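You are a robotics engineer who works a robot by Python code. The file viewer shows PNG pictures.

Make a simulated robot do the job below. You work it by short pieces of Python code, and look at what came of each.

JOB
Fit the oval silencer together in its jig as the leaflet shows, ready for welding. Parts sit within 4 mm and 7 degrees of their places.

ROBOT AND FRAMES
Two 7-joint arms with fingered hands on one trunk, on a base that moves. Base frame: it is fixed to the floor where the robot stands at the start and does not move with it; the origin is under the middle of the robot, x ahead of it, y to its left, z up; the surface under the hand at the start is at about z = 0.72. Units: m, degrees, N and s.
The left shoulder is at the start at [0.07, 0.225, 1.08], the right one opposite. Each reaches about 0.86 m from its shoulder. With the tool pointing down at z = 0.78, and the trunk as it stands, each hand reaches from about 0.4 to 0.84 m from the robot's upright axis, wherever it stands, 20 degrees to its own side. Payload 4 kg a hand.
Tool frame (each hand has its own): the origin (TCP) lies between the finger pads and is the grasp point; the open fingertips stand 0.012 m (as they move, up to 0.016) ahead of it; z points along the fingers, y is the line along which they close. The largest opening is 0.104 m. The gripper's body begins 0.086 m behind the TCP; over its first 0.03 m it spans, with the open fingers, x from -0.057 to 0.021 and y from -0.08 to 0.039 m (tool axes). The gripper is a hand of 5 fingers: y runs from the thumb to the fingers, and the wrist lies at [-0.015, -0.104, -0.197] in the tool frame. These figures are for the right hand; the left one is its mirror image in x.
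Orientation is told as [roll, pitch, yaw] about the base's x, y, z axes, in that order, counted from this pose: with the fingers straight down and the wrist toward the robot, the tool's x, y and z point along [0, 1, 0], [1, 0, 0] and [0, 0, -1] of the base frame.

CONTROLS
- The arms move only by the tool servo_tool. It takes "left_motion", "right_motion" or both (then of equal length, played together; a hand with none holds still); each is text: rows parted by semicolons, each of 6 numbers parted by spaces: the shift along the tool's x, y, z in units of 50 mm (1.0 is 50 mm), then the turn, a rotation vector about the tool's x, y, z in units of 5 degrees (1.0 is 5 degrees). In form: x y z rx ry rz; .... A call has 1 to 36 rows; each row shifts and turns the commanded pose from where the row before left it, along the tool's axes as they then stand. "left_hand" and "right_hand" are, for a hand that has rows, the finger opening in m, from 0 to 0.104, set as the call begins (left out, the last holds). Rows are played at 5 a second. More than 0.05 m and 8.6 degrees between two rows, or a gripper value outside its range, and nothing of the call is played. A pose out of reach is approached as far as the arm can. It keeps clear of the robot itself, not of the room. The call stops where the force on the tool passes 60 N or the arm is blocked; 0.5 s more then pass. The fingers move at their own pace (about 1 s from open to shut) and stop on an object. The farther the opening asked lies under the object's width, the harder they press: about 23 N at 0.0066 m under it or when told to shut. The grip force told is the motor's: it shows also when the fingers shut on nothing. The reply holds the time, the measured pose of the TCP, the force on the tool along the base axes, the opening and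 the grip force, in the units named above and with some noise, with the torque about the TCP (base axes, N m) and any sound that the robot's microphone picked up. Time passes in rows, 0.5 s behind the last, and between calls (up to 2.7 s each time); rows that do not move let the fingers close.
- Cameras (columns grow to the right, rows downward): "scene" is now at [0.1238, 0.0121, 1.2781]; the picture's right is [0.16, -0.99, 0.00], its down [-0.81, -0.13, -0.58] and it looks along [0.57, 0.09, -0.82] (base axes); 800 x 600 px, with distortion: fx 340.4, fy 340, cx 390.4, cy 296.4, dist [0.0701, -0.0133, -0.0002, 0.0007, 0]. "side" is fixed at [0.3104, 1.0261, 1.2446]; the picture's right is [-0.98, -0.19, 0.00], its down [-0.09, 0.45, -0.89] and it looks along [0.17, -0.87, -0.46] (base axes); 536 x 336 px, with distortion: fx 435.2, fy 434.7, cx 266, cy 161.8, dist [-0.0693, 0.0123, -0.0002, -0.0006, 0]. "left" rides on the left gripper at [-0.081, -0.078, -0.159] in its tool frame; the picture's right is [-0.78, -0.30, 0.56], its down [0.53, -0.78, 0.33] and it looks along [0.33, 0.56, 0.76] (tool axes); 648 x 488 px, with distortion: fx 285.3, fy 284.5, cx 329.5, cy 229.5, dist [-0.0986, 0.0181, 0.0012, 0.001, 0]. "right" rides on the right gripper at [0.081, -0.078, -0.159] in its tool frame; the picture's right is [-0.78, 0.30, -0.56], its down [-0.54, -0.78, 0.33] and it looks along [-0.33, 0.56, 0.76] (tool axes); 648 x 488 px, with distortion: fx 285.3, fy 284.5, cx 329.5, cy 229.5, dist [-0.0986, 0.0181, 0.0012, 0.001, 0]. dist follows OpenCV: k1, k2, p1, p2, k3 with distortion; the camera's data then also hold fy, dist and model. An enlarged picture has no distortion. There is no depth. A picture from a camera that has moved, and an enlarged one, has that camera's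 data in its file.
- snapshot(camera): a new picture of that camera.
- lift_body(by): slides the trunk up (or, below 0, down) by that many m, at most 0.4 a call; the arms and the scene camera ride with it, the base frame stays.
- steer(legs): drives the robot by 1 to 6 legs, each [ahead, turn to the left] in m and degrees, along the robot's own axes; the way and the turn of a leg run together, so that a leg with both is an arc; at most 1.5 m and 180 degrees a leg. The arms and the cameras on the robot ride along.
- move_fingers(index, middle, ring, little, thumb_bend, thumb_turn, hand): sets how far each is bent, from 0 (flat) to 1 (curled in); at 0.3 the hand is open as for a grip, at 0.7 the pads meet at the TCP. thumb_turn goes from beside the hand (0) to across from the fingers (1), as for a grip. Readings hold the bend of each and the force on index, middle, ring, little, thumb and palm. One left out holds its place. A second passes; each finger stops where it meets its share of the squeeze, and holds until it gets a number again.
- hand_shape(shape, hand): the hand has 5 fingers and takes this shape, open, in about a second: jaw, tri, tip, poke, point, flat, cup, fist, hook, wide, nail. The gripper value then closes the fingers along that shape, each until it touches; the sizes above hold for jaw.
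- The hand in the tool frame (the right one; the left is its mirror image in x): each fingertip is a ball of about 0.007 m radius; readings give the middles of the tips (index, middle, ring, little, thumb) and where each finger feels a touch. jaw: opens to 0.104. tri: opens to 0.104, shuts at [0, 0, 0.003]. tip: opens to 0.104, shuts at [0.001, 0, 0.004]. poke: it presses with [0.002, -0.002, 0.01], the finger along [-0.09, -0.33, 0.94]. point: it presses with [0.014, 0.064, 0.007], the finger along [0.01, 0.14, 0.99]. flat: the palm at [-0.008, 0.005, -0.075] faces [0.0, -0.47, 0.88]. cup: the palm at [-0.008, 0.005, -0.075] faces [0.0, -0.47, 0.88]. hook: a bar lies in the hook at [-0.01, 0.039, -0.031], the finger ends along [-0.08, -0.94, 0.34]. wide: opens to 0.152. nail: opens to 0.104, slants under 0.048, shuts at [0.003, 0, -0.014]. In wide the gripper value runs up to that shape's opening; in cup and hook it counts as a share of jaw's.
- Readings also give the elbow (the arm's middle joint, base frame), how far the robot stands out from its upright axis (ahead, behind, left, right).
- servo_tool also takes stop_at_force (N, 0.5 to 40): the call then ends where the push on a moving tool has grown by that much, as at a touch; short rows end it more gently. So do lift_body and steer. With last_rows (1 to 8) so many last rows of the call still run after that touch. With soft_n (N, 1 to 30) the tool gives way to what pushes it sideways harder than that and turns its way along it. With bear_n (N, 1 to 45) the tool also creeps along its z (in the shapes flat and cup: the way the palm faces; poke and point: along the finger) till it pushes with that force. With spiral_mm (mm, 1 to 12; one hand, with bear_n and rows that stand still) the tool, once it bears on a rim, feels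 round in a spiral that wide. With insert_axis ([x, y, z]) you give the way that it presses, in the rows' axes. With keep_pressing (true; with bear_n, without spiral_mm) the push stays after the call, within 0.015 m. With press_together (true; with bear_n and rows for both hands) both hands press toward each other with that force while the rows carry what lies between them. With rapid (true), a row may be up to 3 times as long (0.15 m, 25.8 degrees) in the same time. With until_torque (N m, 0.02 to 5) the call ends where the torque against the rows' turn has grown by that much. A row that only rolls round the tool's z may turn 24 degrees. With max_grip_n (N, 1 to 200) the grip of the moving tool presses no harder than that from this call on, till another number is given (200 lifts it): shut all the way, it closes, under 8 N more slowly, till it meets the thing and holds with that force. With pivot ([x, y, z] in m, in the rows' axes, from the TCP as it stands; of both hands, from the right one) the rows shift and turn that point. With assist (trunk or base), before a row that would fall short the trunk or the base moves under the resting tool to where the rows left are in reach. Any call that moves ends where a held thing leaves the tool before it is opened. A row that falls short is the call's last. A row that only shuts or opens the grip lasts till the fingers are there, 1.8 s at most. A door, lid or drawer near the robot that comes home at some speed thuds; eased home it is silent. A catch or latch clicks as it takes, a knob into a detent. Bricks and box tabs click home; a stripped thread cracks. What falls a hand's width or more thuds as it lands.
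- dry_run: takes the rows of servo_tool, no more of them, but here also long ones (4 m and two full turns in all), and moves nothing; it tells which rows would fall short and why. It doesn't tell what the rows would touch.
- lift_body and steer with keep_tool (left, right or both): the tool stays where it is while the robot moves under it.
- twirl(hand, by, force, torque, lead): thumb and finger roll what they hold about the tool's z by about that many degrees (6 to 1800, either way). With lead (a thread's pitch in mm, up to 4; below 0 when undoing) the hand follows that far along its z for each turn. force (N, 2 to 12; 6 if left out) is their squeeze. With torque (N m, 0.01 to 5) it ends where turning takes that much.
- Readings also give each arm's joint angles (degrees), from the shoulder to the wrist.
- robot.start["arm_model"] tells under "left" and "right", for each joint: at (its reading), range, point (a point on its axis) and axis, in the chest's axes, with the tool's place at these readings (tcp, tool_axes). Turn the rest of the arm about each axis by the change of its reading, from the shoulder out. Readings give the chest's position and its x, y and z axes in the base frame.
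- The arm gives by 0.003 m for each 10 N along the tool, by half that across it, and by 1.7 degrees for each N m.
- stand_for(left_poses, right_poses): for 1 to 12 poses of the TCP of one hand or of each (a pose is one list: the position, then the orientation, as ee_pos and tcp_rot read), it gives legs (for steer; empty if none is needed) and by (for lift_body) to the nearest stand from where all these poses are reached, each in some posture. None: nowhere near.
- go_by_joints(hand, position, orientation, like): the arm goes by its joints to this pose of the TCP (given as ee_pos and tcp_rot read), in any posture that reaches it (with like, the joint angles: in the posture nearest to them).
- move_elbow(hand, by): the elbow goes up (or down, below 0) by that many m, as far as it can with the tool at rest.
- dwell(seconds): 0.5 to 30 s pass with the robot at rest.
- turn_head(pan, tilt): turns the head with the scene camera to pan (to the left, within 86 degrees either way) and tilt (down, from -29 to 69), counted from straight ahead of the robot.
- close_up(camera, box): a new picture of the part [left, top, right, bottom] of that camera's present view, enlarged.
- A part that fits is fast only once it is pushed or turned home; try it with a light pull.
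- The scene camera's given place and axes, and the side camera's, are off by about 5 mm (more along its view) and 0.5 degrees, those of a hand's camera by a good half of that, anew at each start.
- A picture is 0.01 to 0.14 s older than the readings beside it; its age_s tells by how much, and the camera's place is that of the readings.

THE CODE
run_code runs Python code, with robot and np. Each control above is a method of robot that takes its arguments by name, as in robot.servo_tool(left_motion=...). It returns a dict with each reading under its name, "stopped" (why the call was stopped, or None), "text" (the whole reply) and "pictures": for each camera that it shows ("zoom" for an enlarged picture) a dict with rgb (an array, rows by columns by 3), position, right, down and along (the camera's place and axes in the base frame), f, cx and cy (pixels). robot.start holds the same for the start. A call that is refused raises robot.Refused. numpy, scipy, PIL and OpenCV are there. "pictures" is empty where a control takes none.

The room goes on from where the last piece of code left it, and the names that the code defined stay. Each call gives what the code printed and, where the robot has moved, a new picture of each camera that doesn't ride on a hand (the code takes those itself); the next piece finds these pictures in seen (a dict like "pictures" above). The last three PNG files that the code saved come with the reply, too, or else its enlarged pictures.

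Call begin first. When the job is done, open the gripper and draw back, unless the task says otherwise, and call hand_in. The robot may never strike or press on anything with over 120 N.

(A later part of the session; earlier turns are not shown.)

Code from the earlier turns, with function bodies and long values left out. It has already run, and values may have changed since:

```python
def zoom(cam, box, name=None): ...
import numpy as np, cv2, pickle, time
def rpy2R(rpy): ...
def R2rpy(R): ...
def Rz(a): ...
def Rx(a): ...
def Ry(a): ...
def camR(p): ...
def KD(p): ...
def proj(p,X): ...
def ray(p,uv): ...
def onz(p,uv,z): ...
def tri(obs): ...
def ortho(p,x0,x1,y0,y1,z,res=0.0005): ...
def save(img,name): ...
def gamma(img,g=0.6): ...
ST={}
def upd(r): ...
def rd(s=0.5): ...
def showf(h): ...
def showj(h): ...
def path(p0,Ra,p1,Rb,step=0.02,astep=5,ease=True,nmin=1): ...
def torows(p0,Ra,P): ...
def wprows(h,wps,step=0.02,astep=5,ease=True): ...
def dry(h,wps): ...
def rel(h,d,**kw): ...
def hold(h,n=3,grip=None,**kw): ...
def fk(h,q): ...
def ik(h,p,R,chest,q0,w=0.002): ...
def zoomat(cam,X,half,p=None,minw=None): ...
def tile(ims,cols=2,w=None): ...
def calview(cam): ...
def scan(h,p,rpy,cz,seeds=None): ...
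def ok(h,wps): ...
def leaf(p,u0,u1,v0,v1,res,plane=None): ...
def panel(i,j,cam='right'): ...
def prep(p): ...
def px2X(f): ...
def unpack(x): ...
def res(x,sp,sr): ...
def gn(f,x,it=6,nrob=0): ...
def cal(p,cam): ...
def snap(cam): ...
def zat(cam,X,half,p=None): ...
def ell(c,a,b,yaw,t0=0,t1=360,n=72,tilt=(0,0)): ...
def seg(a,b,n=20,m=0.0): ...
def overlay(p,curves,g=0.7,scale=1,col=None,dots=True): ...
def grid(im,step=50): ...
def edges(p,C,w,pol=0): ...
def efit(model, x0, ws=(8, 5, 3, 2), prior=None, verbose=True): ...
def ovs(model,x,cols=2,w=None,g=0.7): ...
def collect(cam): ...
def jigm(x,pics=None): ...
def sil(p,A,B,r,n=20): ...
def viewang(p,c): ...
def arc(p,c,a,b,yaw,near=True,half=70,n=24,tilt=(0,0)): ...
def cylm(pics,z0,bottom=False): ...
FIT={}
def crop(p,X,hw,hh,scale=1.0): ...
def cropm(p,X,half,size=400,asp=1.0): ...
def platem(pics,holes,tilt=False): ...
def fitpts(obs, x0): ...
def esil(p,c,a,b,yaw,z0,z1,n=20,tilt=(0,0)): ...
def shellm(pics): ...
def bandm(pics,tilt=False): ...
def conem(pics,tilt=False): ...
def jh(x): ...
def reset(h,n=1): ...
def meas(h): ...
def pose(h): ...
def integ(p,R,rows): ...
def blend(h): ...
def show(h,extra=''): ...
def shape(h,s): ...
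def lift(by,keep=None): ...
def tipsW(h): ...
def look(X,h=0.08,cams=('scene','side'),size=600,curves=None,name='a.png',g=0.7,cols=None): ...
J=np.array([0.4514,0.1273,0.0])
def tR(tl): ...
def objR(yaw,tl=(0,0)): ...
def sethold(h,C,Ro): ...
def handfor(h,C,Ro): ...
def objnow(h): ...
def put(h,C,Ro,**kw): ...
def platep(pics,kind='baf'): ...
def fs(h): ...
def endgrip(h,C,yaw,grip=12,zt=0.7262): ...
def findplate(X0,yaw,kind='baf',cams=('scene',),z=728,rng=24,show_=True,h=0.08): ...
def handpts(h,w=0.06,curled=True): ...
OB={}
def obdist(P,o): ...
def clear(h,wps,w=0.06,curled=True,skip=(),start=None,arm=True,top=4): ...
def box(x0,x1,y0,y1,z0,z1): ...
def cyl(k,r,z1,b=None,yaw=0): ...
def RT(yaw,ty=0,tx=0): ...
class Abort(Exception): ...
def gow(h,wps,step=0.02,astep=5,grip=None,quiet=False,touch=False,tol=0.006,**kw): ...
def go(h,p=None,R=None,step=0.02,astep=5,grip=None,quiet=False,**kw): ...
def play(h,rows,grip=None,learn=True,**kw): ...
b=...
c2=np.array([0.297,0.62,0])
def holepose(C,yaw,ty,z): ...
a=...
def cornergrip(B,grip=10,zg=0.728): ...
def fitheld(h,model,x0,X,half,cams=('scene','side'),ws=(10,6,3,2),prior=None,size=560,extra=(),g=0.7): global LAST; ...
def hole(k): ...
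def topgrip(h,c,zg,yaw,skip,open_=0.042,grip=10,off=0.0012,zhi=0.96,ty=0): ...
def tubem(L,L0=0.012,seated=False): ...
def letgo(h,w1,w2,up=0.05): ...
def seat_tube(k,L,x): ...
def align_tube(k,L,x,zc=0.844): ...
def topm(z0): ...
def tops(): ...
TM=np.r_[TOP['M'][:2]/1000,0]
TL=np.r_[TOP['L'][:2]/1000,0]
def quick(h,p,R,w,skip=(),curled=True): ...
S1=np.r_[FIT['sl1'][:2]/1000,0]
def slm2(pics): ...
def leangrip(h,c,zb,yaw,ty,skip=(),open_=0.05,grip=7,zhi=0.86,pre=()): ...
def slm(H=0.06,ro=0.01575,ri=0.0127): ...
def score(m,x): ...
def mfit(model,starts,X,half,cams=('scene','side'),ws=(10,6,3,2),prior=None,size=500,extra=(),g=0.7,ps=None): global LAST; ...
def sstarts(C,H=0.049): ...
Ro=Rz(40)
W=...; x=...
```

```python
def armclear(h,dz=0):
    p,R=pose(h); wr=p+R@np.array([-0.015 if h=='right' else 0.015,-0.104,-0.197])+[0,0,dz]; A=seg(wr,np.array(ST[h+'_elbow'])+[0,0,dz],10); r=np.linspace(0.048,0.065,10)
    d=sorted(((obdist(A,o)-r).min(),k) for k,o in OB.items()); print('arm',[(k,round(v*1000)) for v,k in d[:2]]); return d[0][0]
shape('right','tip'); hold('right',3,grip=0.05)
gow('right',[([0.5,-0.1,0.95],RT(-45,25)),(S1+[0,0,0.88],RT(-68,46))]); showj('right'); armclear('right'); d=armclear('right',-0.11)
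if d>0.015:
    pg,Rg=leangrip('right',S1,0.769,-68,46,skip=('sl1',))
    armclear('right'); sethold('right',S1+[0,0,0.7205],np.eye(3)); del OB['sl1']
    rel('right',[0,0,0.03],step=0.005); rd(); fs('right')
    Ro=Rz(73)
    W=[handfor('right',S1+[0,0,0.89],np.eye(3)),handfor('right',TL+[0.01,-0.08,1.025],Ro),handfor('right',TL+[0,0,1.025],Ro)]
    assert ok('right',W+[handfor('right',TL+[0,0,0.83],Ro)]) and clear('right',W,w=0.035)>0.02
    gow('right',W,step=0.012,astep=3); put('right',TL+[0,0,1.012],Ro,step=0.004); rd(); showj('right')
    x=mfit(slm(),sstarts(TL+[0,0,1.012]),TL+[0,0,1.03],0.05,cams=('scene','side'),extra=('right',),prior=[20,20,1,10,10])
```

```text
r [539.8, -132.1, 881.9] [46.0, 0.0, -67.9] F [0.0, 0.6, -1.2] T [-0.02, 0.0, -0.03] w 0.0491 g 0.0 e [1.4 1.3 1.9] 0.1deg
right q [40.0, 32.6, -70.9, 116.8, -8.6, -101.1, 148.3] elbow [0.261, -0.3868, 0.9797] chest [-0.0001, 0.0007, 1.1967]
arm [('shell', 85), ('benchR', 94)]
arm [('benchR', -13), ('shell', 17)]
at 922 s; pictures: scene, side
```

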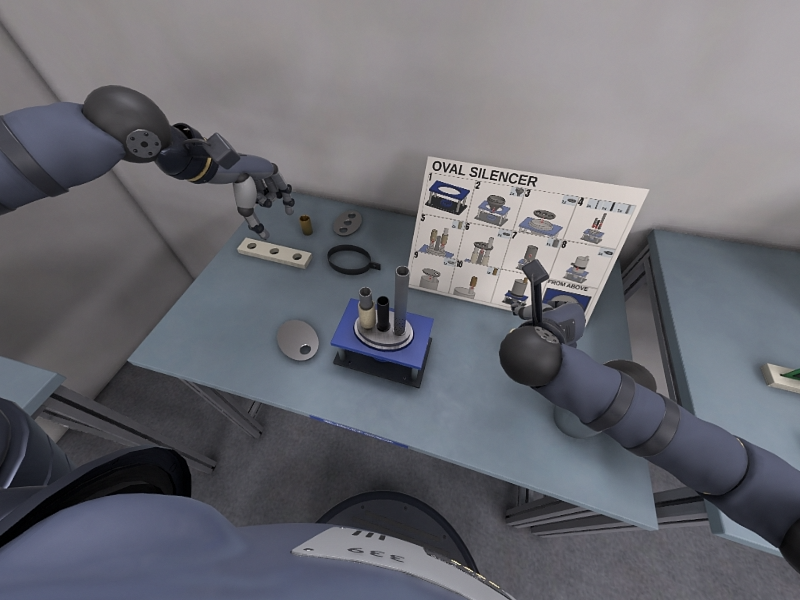

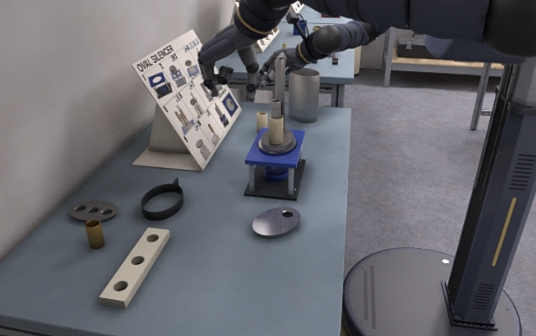

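```python
upd(robot.move_elbow(hand='right',by=0.1)); showj('right'); armclear('right')
Rg=RT(-68,46); p=np.r_[S1[:2],0.769]-Rg[:,2]*0.0037
for dz in (0.08,0.055,0.03):
    go('right',p+[0,0,dz],Rg,step=0.01,stop_at_force=4); showj('right'); assert armclear('right',-0.03)>0.015
go('right',p,Rg,step=0.005,stop_at_force=3)
hold('right',4,grip=0.038); hold('right',10,grip=0.0,max_grip_n=7); rd(); fs('right')
armclear('right'); sethold('right',S1+[0,0,0.7205],np.eye(3)); del OB['sl1']
rel('right',[0,0,0.03],step=0.005); rd(); fs('right')
Ro=Rz(73)
W=[handfor('right',S1+[0,0,0.89],np.eye(3)),handfor('right',TL+[0.01,-0.08,1.025],Ro),handfor('right',TL+[0,0,1.025],Ro)]
assert ok('right',W+[handfor('right',TL+[0,0,0.83],Ro)]) and clear('right',W,w=0.035)>0.02
gow('right',W,step=0.012,astep=3); put('right',TL+[0,0,1.012],Ro,step=0.004); rd(); showj('right')
x=mfit(slm(),sstarts(TL+[0,0,1.012]),TL+[0,0,1.03],0.05,cams=('scene','side'),extra=('right',),prior=[20,20,1,10,10])
```

```text
right q [66.7, 34.2, -101.2, 116.8, 9.3, -100.9, 172.3] elbow [0.3277, -0.3932, 1.0822] chest [-0.0003, 0.0006, 1.1964]
arm [('shell', 118), ('tL', 151)]
r [536.5, -134.8, 852.4] [46.0, 0.0, -68.0] F [-1.1, -0.3, 0.6] T [0.03, -0.01, -0.01] w 0.0491 g 0.1 e [ 0.6 -0.4  0.8] 0.0deg
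right q [56.9, 34.3, -94.7, 113.9, 1.7, -99.4, 167.6] elbow [0.3067, -0.3921, 1.0393] chest [-0.0001, 0.0007, 1.1961]
arm [('shell', 61), ('benchR', 121)]
r [537.5, -133.5, 827.9] [46.0, 0.0, -67.9] F [0.4, 0.7, 0.1] T [0.0, -0.02, -0.01] w 0.0491 g 0.1 e [1.6 0.9 1.3] 0.1deg
right q [47.4, 33.7, -87.2, 110.6, -5.4, -96.7, 162.7] elbow [0.2803, -0.3909, 1.0034] chest [-0.0001, 0.0007, 1.1969]
arm [('shell', 43), ('benchR', 87)]
r [537.3, -135.2, 803.2] [46.0, 0.0, -67.9] F [0.2, -0.5, -1.0] T [-0.02, -0.01, 0.0] w 0.0491 g 0.1 e [ 1.4 -0.8  1.6] 0.1deg
right q [39.4, 32.5, -80.7, 107.1, -11.5, -93.1, 159.0] elbow [0.2574, -0.3837, 0.9746] chest [0.0, -0.0, 1.1954]
arm [('shell', 33), ('benchR', 60)]
r [536.3, -133.8, 773.3] [46.0, 0.0, -67.8] F [0.0, -1.2, -0.6] T [0.03, -0.01, -0.02] w 0.0491 g 0.0 e [0.4 0.6 1.7] 0.2deg
   z773.6 F [0.12, 0.19, 0.59] w 0.0255 ff [6.1, 0.0, 6.3] tips [[-0.1, 21.5, 3.5], [-7.9, -3.6, -58.8], [0.4, -20.6, 2.6]] touch [[-0.1, 16.2, 3.8], None, [0.5, -14.6, 2.9]]
arm [('shell', 43), ('benchR', 71)]
in hand [-35.    0.   37.5]
r [537.7, -134.0, 802.1] [46.0, 0.0, -67.8] F [-0.3, -0.2, 0.0] T [0.02, 0.02, -0.03] w 0.0252 g 6.9 e [1.7 0.4 0.4] 0.2deg
   z801.8 F [0.22, -0.26, -0.25] w 0.0252 ff [6.2, 0.0, 6.2] tips [[-0.1, 21.5, 3.5], [-7.9, -3.6, -58.8], [-0.9, -19.1, 2.4]] touch [[-0.7, 16.1, 3.3], None, [-0.3, -14.8, 3.0]]
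clear: shell 29mm(hand@3/32), table 58mm(hand@0/32), tL 65mm(hand@31/32), benchR 102mm(arm@18/32)
r [453.3, 92.9, 1077.0] [45.9, -0.1, 4.4] F [-0.6, 0.1, 0.3] T [-0.01, 0.01, 0.0] w 0.0284 g 7.1 e [2.  0.5 0.8] 0.6deg
r [452.8, 94.8, 1063.8] [46.1, 0.0, 4.5] F [-0.6, 0.1, -0.3] T [0.0, 0.0, -0.01] w 0.0284 g 6.9 e [1.5 2.4 0.6] 0.5deg
right q [61.3, 25.4, -63.1, 124.8, 39.5, -70.6, 99.2] elbow [0.3413, -0.3484, 1.0655] chest [0.0003, 0.0005, 1.2017]
fit [ 452.54   97.13 1011.67    0.53    0.25] | sc 7/20 0.13, sc 19/20 0.10, sc 19/20 0.39, sc 20/20 0.06, sc 20/20 0.17, si 14/20 0.17, si 15/20 0.08, si 17/20 0.19, si 6/20 0.75, si 7/20 0.27
at 950 s; pictures: scene, side, a.png
```

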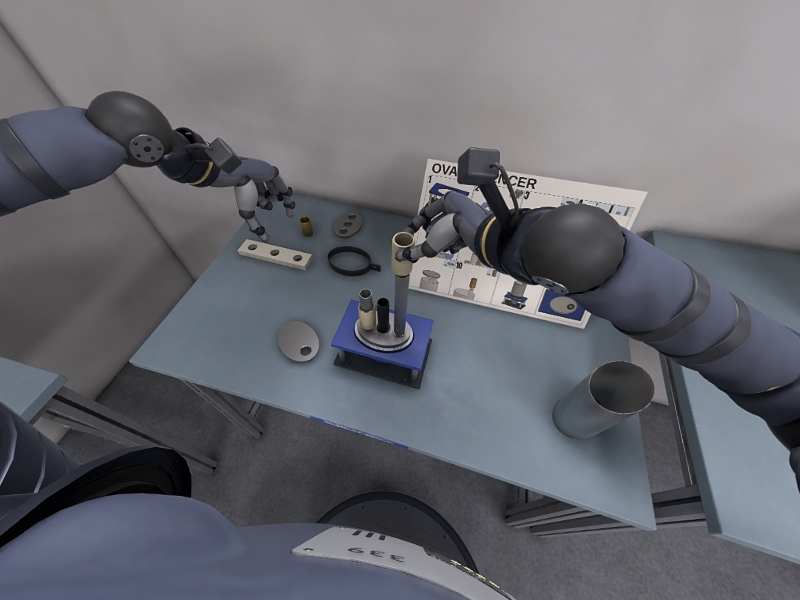

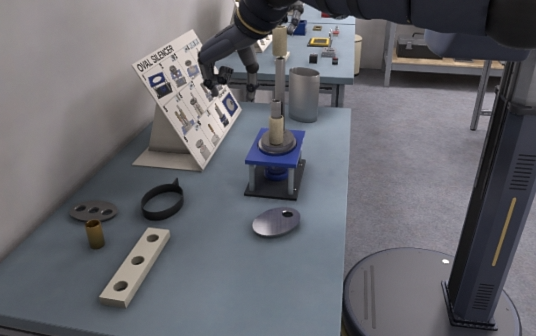

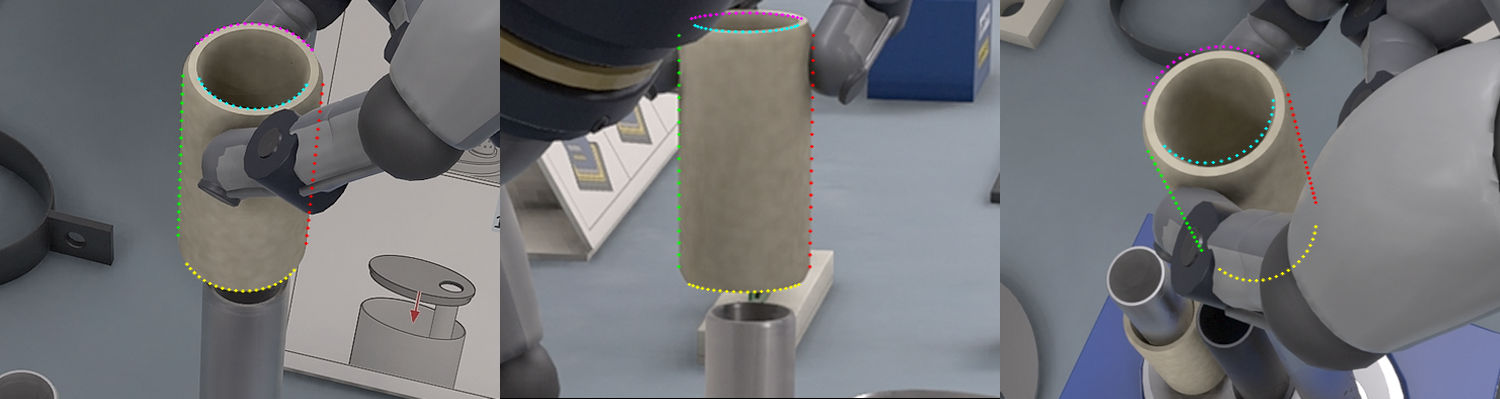

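```python
sethold('right',x[:3]/1000,objR(0,x[3:5]))
Rs=objR(0,x[3:5])
put('right',TL+[0,0,1.009],Rs,step=0.002,learn=False); rd()
x=mfit(slm(),sstarts(TL+[0,0,1.009]),TL+[0,0,1.03],0.05,prior=[20,20,1,10,10],size=400)
assert np.linalg.norm(x[:2]-TL[:2]*1000)<1.2
sethold('right',x[:3]/1000,objR(0,x[3:5]))
put('right',TL+[0,0,0.99],objR(0),step=0.002,stop_at_force=2.5)
for z in (0.94,0.89,0.838):
    assert armclear('right',-0.05)>0.01
    put('right',TL+[0,0,z],objR(0),step=0.004,stop_at_force=2.5)
put('right',TL+[0,0,0.826],objR(0),step=0.001,stop_at_force=2.5,touch=True); rd(); fs('right'); print(objnow('right')[0]); showj('right')
x=mfit(slm(),sstarts(TL+[0,0,0.8312])[:1],TL+[0,0,0.865],0.05,prior=[20,20,1,10,10],size=400)
```

```text
in hand [-34.1   1.5  39. ]
r [451.0, 91.7, 1059.8] [46.1, 0.0, 5.0] F [-0.3, -0.7, 0.1] T [0.01, 0.0, -0.01] w 0.0284 g 7.4 e [ 0.9  1.1 -0.8] 0.1deg
fit [ 450.4    95.11 1008.87    0.55    0.23] | sc 6/20 0.24, sc 16/20 0.09, sc 18/20 0.31, sc 19/20 0.05, sc 17/20 0.10, si 15/20 0.28, si 18/20 0.24, si 16/20 0.20, si 10/20 0.71, si 5/20 0.47
in hand [-34.1   0.7  39.2]
r [451.8, 90.4, 1043.0] [45.5, -0.1, 5.0] F [1.0, -0.8, 0.3] T [-0.03, 0.0, 0.0] w 0.0277 g 6.7 e [ 1.2 -0.6  1.2] 0.1deg
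arm [('shell', 93), ('benchR', 122)]
r [452.7, 90.6, 992.2] [45.5, -0.1, 5.0] F [1.0, 0.2, -0.5] T [0.0, -0.02, -0.03] w 0.0267 g 7.1 e [ 2.1 -0.4  0.4] 0.1deg
arm [('shell', 81), ('benchR', 96)]
r [453.2, 91.5, 943.1] [45.5, -0.1, 5.1] F [0.7, -0.1, 0.2] T [0.0, 0.01, -0.01] w 0.0282 g 7.0 e [2.6 0.5 1.3] 0.2deg
arm [('shell', 64), ('benchR', 71)]
r [452.7, 93.0, 891.0] [45.5, -0.1, 5.1] F [1.0, 0.2, 1.0] T [-0.02, 0.02, -0.01] w 0.0271 g 7.5 e [2.1 2.  1.2] 0.2deg
STOPPED stopped in row 12 (right hand): the force on the tool changed by as much as was asked; the
r [452.8, 91.7, 883.5] [45.5, -0.1, 5.1] F [0.1, 0.2, 0.4] T [-0.02, 0.01, 0.03] w 0.0274 g 6.8 e [2.2 0.7 5.7] 0.2deg
   z883.4 F [0.19, 0.46, 1.35] w 0.0274 ff [6.4, 0.1, 6.4] tips [[0.3, 20.3, 4.0], [-7.9, -3.6, -58.8], [0.0, -20.8, 3.1]] touch [[-0.1, 14.5, 4.1], None, [-0.4, -14.6, 3.4]]
[0.4512 0.0951 0.8318]
right q [41.9, 28.4, -73.3, 114.0, 17.6, -49.2, 97.2] elbow [0.2738, -0.3622, 0.9816] chest [-0.0006, -0.0003, 1.2017]
fit [452.79  95.03 831.14   0.1   -0.37] | sc 9/20 0.05, sc 20/20 0.08, sc 16/20 0.17, sc 19/20 0.06, sc 4/20 0.58, si 15/20 0.35, si 0/20 -1.00, si 1/20 0.48, si 2/20 0.35, si 0/20 -1.00
at 968 s; pictures: scene, side, a.png
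```

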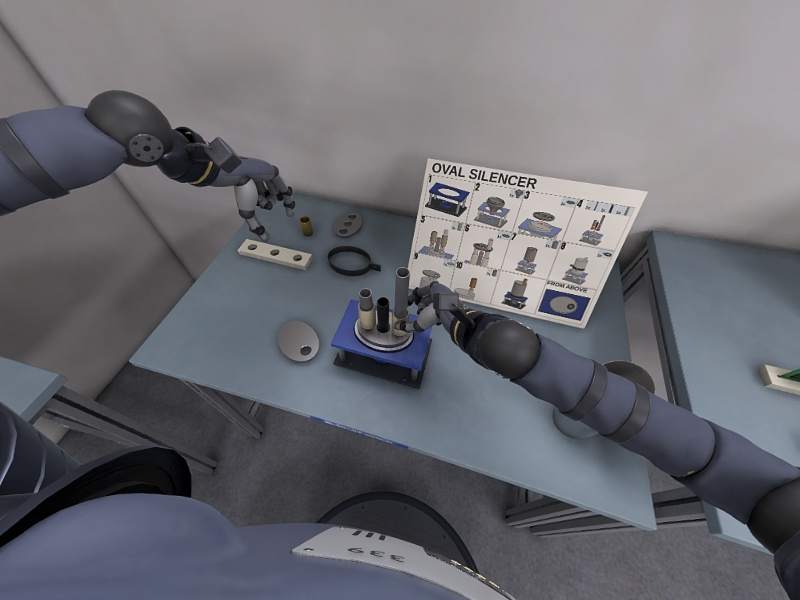

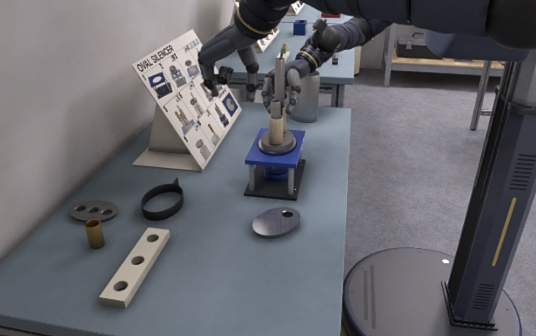

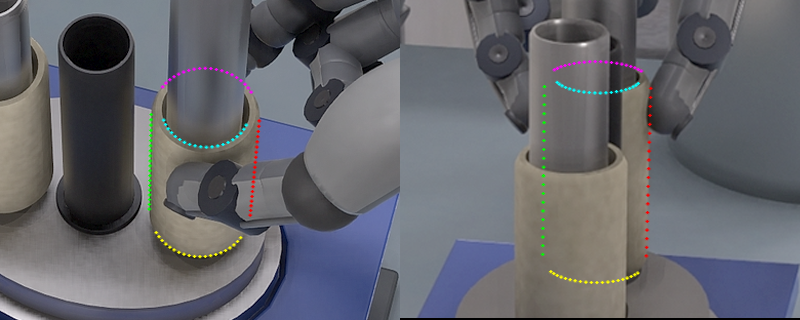

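```python
rel('right',[-0.0012,0,0.0005],quiet=True,learn=False)
hold('right',3,max_grip_n=3); hold('right',4,grip=0.035); hold('right',4,grip=0.052)
W=[(pose('right')[0]+[0,-0.05,0.025],None),([0.47,-0.08,1.0],RT(10,25)),([0.5,-0.2,1.08],RT(25))]
assert ok('right',W) and clear('right',W,w=0.05)>0.008; go('right',*W[0],step=0.006,stop_at_force=3); gow('right',W[1:]); showj('right'); rd()
OB['sL']=('cyl',TL[0],TL[1],0.016,0.016,0,0.82,0.892)
x=mfit(slm(),sstarts(TL+[0,0,0.8312])[:1],TL+[0,0,0.865],0.06,prior=[20,20,1,10,10],size=450)
bc=np.r_[FIT['band'][:2]/1000,0]; by=FIT['band'][3]-90
BS=np.array([0.505,0.565,0])
for yw in (-120,120):
    W=[(bc+[0,0,0.88],RT(by)),(bc+[0,0,0.738],None),(bc+[0,0,0.80],None),([0.53,0.42,0.82],RT(by+yw/2)),(BS+[0,0,0.80],RT(by+yw)),(BS+[0,0,0.738],None)]
    print(yw,ok('left',W)); clear('left',W,w=0.1,skip=('band','table'))
```

```text
clear: tL 18mm(hand@0/26), tB 33mm(hand@0/26), cone 44mm(hand@0/26), jig 51mm(hand@0/26)
r [452.8, 41.9, 908.5] [45.5, -0.1, 5.0] F [-0.2, 0.2, 0.0] T [0.03, 0.0, -0.02] w 0.0516 g 0.0 e [ 3.3  0.8 -0.5] 0.1deg
r [502.2, -200.9, 1079.0] [0.1, 0.3, 24.9] F [-0.3, 0.4, 0.4] T [0.02, -0.01, -0.01] w 0.0516 g 0.0 e [ 2.2 -0.9 -1. ] 0.3deg
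right q [82.5, 60.7, -66.1, 120.4, 75.1, -76.0, 34.3] elbow [0.2461, -0.5035, 1.1846] chest [-0.0005, -0.0005, 1.2012]
fit [451.66  94.77 831.29   0.06  -0.3 ] | sc 17/20 0.12, sc 19/20 0.11, sc 17/20 0.14, sc 18/20 0.10, sc 4/20 0.15, si 16/20 0.18, si 0/20 -1.00, si 1/20 1.12, si 2/20 0.99, si 0/20 1.76
DRY: left hand would fall short: row 9, 10, 11 (row 9: joint 4 at its end (1 is at the shoulder); short by 0.007 m and 3.0 degrees; no clear posture reaches the last pose from here; it does with the base 0.1 m ahead and 0.0 to the left and the trunk moved by -0.15; with assist the robot looks for a place from which the rows are in reach)
-120 False
clear: rack 47mm(hand@25/62), brass 89mm(hand@25/62), jig 96mm(cam@25/62), tM 98mm(cam@32/62)
120 True
clear: rack 47mm(hand@25/62), brass 89mm(hand@25/62), jig 94mm(hand@35/62), sM 99mm(cam@25/62)
at 980 s; pictures: scene, side, a.png
```

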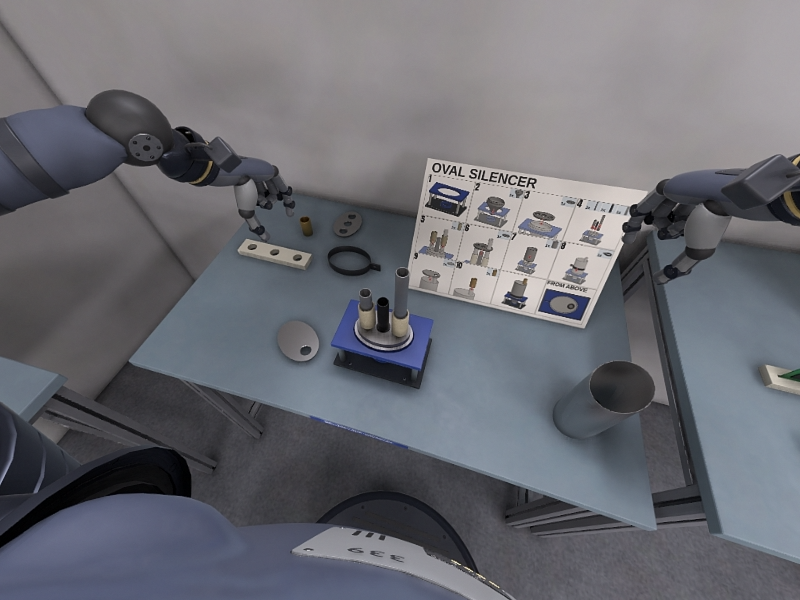

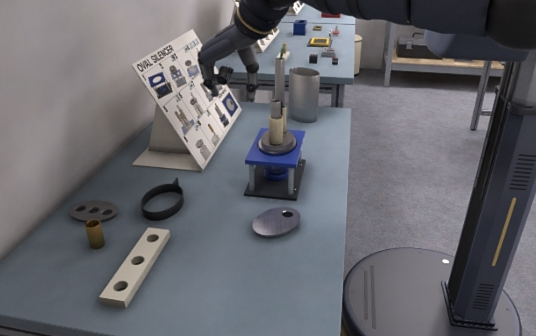

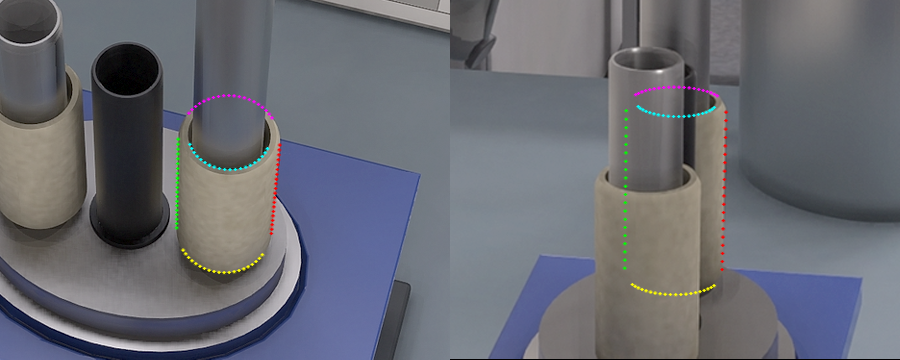

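```python
import inspect
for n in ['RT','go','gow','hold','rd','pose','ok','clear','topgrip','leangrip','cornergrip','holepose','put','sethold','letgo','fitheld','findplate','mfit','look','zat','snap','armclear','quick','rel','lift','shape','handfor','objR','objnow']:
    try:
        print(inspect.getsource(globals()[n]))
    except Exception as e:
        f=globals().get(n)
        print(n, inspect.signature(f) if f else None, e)
print(OB)
```

```text
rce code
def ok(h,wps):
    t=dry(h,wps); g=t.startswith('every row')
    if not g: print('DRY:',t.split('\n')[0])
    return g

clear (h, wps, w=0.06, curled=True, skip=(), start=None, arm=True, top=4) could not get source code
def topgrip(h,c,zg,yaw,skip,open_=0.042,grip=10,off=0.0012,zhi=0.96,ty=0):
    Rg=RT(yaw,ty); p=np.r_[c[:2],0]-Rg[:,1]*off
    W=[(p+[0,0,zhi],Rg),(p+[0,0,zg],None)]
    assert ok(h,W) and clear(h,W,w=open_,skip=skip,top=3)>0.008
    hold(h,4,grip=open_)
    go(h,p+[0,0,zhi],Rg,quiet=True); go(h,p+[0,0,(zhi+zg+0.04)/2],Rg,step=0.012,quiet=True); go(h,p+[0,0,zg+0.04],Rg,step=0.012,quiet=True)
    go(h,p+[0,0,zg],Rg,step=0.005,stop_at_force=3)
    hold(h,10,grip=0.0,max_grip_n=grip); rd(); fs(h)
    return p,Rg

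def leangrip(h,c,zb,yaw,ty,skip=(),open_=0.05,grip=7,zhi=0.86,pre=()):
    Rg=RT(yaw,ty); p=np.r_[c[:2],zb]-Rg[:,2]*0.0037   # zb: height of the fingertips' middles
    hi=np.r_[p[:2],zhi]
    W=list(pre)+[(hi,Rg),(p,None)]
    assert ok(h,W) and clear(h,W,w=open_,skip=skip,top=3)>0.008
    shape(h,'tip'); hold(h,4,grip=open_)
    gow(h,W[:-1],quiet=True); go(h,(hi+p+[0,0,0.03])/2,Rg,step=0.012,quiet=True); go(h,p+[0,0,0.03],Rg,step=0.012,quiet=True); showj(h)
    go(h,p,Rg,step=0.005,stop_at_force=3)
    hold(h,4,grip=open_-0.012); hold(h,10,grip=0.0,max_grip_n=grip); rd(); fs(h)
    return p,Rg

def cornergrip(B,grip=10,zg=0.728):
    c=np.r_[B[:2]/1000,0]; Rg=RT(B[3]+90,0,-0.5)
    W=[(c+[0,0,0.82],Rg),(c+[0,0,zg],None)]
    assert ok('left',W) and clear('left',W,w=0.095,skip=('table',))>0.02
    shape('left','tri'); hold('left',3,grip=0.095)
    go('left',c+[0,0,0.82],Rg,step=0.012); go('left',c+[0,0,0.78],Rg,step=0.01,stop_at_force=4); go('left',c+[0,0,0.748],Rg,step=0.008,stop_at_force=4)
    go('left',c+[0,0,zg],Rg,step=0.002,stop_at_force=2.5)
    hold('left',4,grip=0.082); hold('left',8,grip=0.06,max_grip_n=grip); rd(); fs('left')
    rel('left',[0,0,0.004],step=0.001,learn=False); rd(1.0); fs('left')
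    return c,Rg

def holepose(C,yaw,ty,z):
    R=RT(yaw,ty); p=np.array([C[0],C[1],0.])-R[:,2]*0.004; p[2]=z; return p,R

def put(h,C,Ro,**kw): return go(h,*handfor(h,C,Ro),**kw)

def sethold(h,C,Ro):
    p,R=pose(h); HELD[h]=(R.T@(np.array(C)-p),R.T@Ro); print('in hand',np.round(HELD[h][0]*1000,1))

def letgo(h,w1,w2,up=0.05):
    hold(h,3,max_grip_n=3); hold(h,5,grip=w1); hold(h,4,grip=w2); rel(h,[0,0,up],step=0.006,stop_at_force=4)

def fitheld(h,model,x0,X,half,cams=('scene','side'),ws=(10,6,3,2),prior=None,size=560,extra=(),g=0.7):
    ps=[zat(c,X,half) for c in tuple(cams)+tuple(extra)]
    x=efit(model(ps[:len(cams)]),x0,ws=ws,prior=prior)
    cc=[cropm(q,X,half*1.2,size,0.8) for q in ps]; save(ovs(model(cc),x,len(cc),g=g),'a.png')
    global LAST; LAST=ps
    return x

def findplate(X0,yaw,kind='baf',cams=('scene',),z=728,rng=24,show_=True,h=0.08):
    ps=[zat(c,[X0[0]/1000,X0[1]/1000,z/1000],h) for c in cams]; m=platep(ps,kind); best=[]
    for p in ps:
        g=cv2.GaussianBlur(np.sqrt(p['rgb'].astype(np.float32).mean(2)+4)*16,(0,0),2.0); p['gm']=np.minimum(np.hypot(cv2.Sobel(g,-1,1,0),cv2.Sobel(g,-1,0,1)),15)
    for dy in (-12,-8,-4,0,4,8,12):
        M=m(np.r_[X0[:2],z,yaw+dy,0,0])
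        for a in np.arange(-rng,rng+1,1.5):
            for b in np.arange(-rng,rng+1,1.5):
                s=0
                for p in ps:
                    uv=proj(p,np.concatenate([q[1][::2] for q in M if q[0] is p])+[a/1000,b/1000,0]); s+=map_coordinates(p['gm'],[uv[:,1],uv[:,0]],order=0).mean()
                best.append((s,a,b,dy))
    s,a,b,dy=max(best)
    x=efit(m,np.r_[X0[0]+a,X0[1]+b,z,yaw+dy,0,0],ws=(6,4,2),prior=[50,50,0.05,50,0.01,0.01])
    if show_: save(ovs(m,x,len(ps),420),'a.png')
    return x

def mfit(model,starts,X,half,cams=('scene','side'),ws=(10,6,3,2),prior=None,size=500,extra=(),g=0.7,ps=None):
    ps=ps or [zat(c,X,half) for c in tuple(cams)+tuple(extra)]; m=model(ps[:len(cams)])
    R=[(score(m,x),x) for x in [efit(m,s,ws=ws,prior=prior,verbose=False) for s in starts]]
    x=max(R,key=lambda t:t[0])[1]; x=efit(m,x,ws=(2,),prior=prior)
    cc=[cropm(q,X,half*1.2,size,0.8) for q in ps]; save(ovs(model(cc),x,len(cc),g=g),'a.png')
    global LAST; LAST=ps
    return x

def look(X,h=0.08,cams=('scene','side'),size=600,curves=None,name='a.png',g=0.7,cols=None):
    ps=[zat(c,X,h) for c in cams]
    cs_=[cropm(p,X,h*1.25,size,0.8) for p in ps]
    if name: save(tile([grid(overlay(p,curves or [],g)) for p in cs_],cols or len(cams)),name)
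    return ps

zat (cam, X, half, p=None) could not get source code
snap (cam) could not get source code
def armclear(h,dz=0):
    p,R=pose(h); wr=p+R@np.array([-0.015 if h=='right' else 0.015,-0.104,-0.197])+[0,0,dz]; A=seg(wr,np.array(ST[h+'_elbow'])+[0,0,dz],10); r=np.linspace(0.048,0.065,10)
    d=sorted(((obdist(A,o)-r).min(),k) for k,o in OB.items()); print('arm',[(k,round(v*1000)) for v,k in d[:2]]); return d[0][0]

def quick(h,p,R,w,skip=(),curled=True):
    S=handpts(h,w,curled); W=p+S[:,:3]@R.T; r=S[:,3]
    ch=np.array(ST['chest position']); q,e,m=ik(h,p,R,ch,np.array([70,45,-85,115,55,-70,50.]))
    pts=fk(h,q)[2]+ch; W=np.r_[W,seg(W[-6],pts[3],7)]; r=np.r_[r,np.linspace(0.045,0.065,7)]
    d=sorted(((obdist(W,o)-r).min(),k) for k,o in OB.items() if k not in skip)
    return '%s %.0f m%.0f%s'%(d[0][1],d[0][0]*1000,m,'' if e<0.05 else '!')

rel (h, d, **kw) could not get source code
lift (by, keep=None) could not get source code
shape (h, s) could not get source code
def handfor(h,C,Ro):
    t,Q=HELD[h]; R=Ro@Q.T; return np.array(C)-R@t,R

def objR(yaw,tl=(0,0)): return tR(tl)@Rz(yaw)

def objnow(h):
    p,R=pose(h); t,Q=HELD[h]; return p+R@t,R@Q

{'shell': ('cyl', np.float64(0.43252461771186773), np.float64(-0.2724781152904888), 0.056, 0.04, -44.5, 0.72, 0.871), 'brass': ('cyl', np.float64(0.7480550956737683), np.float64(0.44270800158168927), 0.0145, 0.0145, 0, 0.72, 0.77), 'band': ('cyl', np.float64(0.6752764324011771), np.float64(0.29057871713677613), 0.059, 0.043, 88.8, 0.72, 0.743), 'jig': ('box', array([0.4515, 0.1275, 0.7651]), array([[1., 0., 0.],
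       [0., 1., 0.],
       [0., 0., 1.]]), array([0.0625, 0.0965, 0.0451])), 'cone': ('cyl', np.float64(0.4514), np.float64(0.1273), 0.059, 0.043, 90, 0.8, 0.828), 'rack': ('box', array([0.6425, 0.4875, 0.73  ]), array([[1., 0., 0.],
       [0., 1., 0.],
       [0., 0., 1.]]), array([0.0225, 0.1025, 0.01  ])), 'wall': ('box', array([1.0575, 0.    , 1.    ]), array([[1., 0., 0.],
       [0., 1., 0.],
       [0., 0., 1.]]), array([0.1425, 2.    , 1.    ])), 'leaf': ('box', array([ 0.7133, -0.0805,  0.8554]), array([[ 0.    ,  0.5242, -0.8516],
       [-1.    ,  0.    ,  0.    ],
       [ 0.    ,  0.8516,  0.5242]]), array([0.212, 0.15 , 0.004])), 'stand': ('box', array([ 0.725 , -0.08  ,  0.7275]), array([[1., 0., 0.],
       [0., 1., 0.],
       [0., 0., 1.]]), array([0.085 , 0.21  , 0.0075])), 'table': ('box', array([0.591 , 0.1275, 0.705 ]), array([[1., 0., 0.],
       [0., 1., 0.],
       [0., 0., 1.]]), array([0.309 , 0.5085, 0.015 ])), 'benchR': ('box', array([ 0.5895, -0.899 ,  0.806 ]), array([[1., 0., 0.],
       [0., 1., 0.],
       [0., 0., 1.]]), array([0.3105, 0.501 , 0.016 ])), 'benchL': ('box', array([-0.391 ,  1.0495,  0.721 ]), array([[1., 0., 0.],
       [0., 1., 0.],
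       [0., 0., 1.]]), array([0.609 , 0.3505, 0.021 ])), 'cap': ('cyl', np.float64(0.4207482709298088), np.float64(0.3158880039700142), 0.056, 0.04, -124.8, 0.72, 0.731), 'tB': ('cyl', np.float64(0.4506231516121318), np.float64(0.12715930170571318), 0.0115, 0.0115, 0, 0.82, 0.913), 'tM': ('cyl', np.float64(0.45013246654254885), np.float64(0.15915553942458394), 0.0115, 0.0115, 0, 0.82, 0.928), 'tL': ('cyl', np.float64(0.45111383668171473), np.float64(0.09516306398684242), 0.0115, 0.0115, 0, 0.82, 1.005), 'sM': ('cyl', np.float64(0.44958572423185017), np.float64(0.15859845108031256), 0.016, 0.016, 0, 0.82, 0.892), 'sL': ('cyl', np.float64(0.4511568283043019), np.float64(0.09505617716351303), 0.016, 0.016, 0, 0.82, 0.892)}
at 980 s; pictures: none, as the robot has not moved
```

```python
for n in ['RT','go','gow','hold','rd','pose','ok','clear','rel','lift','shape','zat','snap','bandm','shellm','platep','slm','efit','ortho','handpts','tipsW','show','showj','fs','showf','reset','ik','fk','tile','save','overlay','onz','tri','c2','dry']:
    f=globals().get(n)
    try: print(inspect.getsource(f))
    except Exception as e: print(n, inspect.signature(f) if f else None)
a=snap('scene'); b=snap('side')
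save(a['rgb'],'s1.png'); save(cv2.resize(b['rgb'],None,fx=2,fy=2),'s2.png')
print(FIT)
```

```text
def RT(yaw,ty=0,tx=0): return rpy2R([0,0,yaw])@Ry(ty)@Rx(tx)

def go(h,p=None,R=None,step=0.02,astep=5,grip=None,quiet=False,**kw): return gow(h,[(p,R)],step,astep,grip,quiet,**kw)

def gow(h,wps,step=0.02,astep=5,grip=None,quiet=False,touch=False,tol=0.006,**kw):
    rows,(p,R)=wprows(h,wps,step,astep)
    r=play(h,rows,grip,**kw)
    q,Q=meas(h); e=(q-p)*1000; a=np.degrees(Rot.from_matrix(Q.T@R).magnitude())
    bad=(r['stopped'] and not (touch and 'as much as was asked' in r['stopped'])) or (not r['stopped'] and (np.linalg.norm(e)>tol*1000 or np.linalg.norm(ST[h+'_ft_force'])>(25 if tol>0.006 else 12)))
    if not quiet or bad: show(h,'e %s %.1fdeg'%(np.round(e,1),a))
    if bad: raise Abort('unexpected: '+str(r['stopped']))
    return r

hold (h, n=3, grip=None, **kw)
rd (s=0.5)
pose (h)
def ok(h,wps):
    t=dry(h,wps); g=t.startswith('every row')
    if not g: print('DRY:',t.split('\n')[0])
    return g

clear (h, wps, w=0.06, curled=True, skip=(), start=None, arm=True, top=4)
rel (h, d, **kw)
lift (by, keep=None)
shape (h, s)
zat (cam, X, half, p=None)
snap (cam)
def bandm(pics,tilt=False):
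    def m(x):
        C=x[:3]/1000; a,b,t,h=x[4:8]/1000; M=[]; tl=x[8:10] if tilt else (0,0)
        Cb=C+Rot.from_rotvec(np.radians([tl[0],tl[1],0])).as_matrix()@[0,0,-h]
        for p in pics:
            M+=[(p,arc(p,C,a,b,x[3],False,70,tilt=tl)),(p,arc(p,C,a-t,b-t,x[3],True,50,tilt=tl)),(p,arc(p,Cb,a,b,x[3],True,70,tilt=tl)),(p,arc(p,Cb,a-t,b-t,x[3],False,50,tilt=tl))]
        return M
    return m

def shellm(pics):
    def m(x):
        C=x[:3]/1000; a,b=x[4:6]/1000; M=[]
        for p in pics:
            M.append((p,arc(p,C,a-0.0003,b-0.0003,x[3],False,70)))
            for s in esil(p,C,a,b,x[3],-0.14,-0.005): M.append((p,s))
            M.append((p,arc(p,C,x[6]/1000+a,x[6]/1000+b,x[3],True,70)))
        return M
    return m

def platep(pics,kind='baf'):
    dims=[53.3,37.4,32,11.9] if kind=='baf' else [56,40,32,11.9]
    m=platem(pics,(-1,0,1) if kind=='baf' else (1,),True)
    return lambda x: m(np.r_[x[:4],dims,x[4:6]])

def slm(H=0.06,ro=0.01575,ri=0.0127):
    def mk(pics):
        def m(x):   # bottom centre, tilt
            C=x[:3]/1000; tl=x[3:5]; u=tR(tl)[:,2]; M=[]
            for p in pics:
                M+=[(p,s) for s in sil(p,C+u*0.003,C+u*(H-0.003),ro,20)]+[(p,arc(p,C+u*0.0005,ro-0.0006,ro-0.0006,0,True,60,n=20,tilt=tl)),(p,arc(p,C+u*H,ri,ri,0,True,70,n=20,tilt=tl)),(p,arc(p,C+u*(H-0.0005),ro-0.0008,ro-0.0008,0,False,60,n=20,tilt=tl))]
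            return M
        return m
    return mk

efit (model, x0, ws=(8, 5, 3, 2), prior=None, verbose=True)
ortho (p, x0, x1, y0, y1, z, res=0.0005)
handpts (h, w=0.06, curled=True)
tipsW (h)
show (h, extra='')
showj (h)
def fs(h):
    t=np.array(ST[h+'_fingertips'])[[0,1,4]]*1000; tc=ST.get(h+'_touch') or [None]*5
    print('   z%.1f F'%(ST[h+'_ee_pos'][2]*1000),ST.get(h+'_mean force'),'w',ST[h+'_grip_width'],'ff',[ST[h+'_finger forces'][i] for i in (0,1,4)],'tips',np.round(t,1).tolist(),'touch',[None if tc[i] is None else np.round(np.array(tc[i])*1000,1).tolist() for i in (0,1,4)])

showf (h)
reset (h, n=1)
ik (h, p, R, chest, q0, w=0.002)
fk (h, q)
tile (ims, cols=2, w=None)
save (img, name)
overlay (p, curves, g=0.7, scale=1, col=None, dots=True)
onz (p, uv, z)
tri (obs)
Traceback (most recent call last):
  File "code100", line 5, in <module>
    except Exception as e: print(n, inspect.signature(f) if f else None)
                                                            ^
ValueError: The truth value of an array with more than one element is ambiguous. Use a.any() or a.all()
at 980 s; pictures: none, as the robot has not moved
```

```python
a=snap('scene'); b=snap('side')
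save(a['rgb'],'s1.png'); save(cv2.resize(b['rgb'],None,fx=2,fy=2),'s2.png')
print(FIT); print(c2, J, bc, by, BS)
print({k:v for k,v in ST.items() if k.startswith('left') or 'chest' in k})
```

```text
{'long': array([642.2491, 551.7405, 911.2217,  10.9459]), 'mid': array([642.0259, 486.6376, 835.7323,  10.9114]), 'black': array([641.8456, 421.6478, 821.5913,  10.7883]), 'brass': array([748.0551, 442.708 , 769.388 ,  14.2485]), 'sl1': array([ 538.4121, -133.4247,  779.9972,   15.7329]), 'sl2': array([ 636.4463, -328.4462,  780.5246,   15.7436]), 'baf1': array([423.9999, -71.7996, 727.9339,  59.9768,  53.3485,  37.3789,  32.0051,  11.9193]), 'baf2': array([810.8457, 346.508 , 727.6308,  -2.3032,  52.9625,  37.4897,  32.0107,  11.2943]), 'cap': array([ 420.7483,  315.888 ,  730.8185, -124.8401,   55.9777,   39.9811,   32.7366,   11.4638]), 'shell': array([ 432.5246, -272.4781,  871.2085,  -44.5117,   55.0599,   38.7826,   -0.4327]), 'band': array([675.2764, 290.5787, 742.441 ,  88.8178,  57.8221,  41.8399,   0.6719,  22.0032]), 'cone0': array([426.7924, 525.5244, 817.9961, -16.9545,  52.9379,  37.2759]), 'cone': array([     426.8163,      525.7896,      818.192 ,      -16.8888,       51.4581,       35.4749,        0.0589,        9.8628,        7.4157, -2023510.7604,
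             21.9609,       96.7871])}
[0.297 0.62  0.   ] [0.4514 0.1273 0.    ] [0.6753 0.2906 0.    ] -1.1821775253253293 [0.505 0.565 0.   ]
{'left_ee_pos': [0.4996, 0.3304, 1.0], 'left_tcp_rot': [-10.1, -0.1, -9.9], 'left_ft_force': [-0.4, -0.1, -0.4], 'left_mean force': [0.25, -0.07, 0.08], 'left_wrist_torque': [-0.03, -0.02, -0.03], 'left_grip_width': 0.0509, 'left_grip_force': 0.1, 'left_shape': 'tip', 'left_bend': [0.5, 0.93, 0.95, 0.96, 0.5, 1.0], 'left_finger forces': [0.1, 0.0, 0.0, 0.0, 0.0, 0.0], 'left_fingertips': [[-0.0004, 0.034, 0.0041], [0.0093, -0.0043, -0.0465], [0.0247, -0.0069, -0.055], [0.0366, -0.0075, -0.0617], [-0.0006, -0.0339, 0.0035]], 'left_joint angles': [78.0, 82.0, -78.7, 115.4, 80.3, -52.7, 29.4], 'left_elbow': [0.1366, 0.5498, 1.192], 'chest position': [-0.0005, -0.0005, 1.2012], 'chest axes': [[1.0, 0.0, -0.0001], [0.0, 1.0, 0.0], [0.0001, 0.0, 1.0]], "left joints allow a turn about the tool's z of": [180.0, -150.0], 'left_touch': [[0.0, 0.0143, 0.004], None, None, None, [0.0014, -0.0168, 0.0031]]}
at 980 s; pictures: s1.png, s2.png
```

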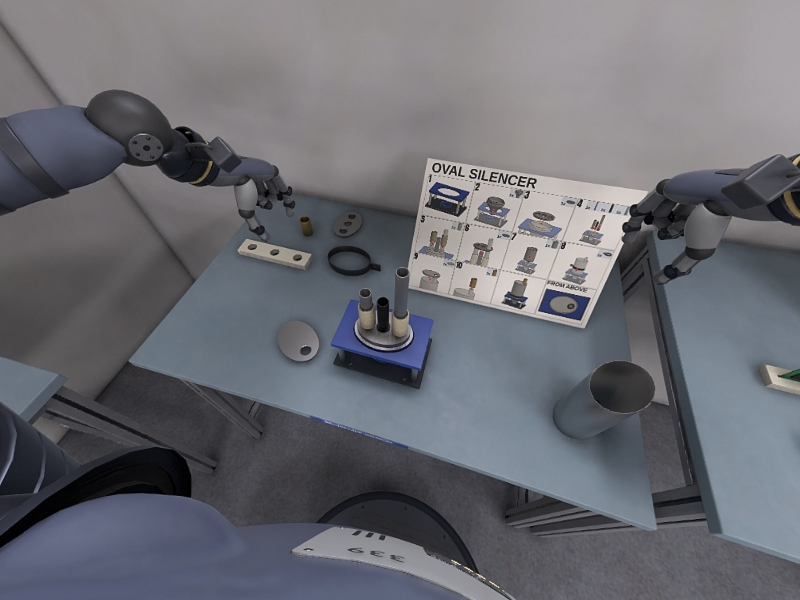

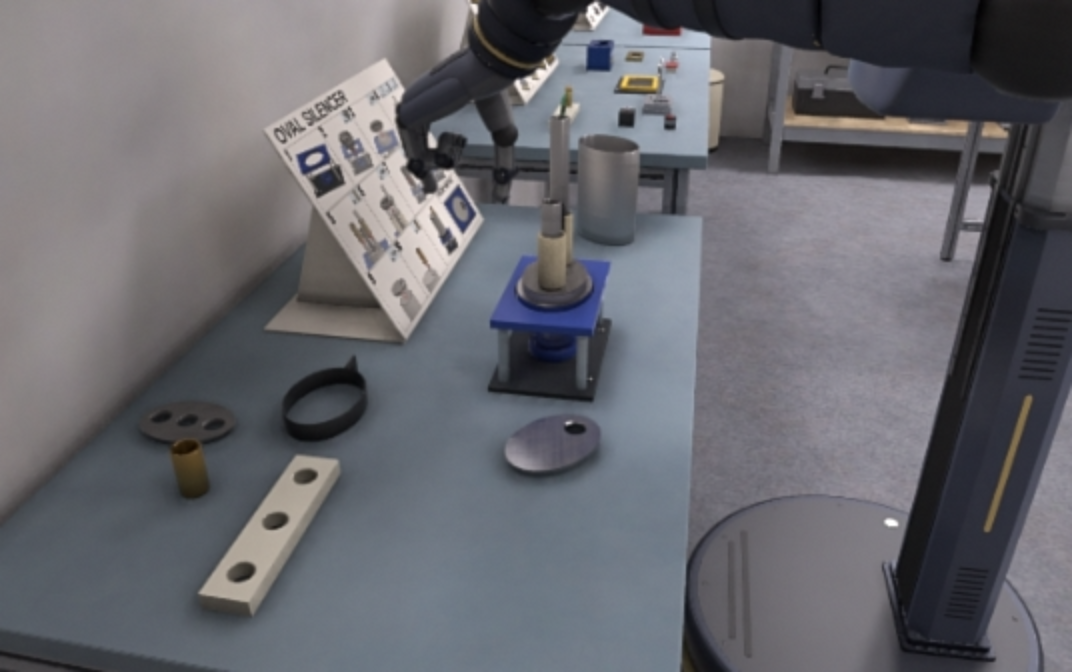

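```python
r=robot.close_up(camera='scene',box=[400,215,520,305]); save(r['pictures']['zoom']['rgb'],'z1.png')
r=robot.close_up(camera='scene',box=[490,235,615,330]); save(r['pictures']['zoom']['rgb'],'z2.png')
r=robot.close_up(camera='scene',box=[290,195,400,285]); save(r['pictures']['zoom']['rgb'],'z3.png')
```

```text
at 980 s; pictures: z1.png, z2.png, z3.png
```

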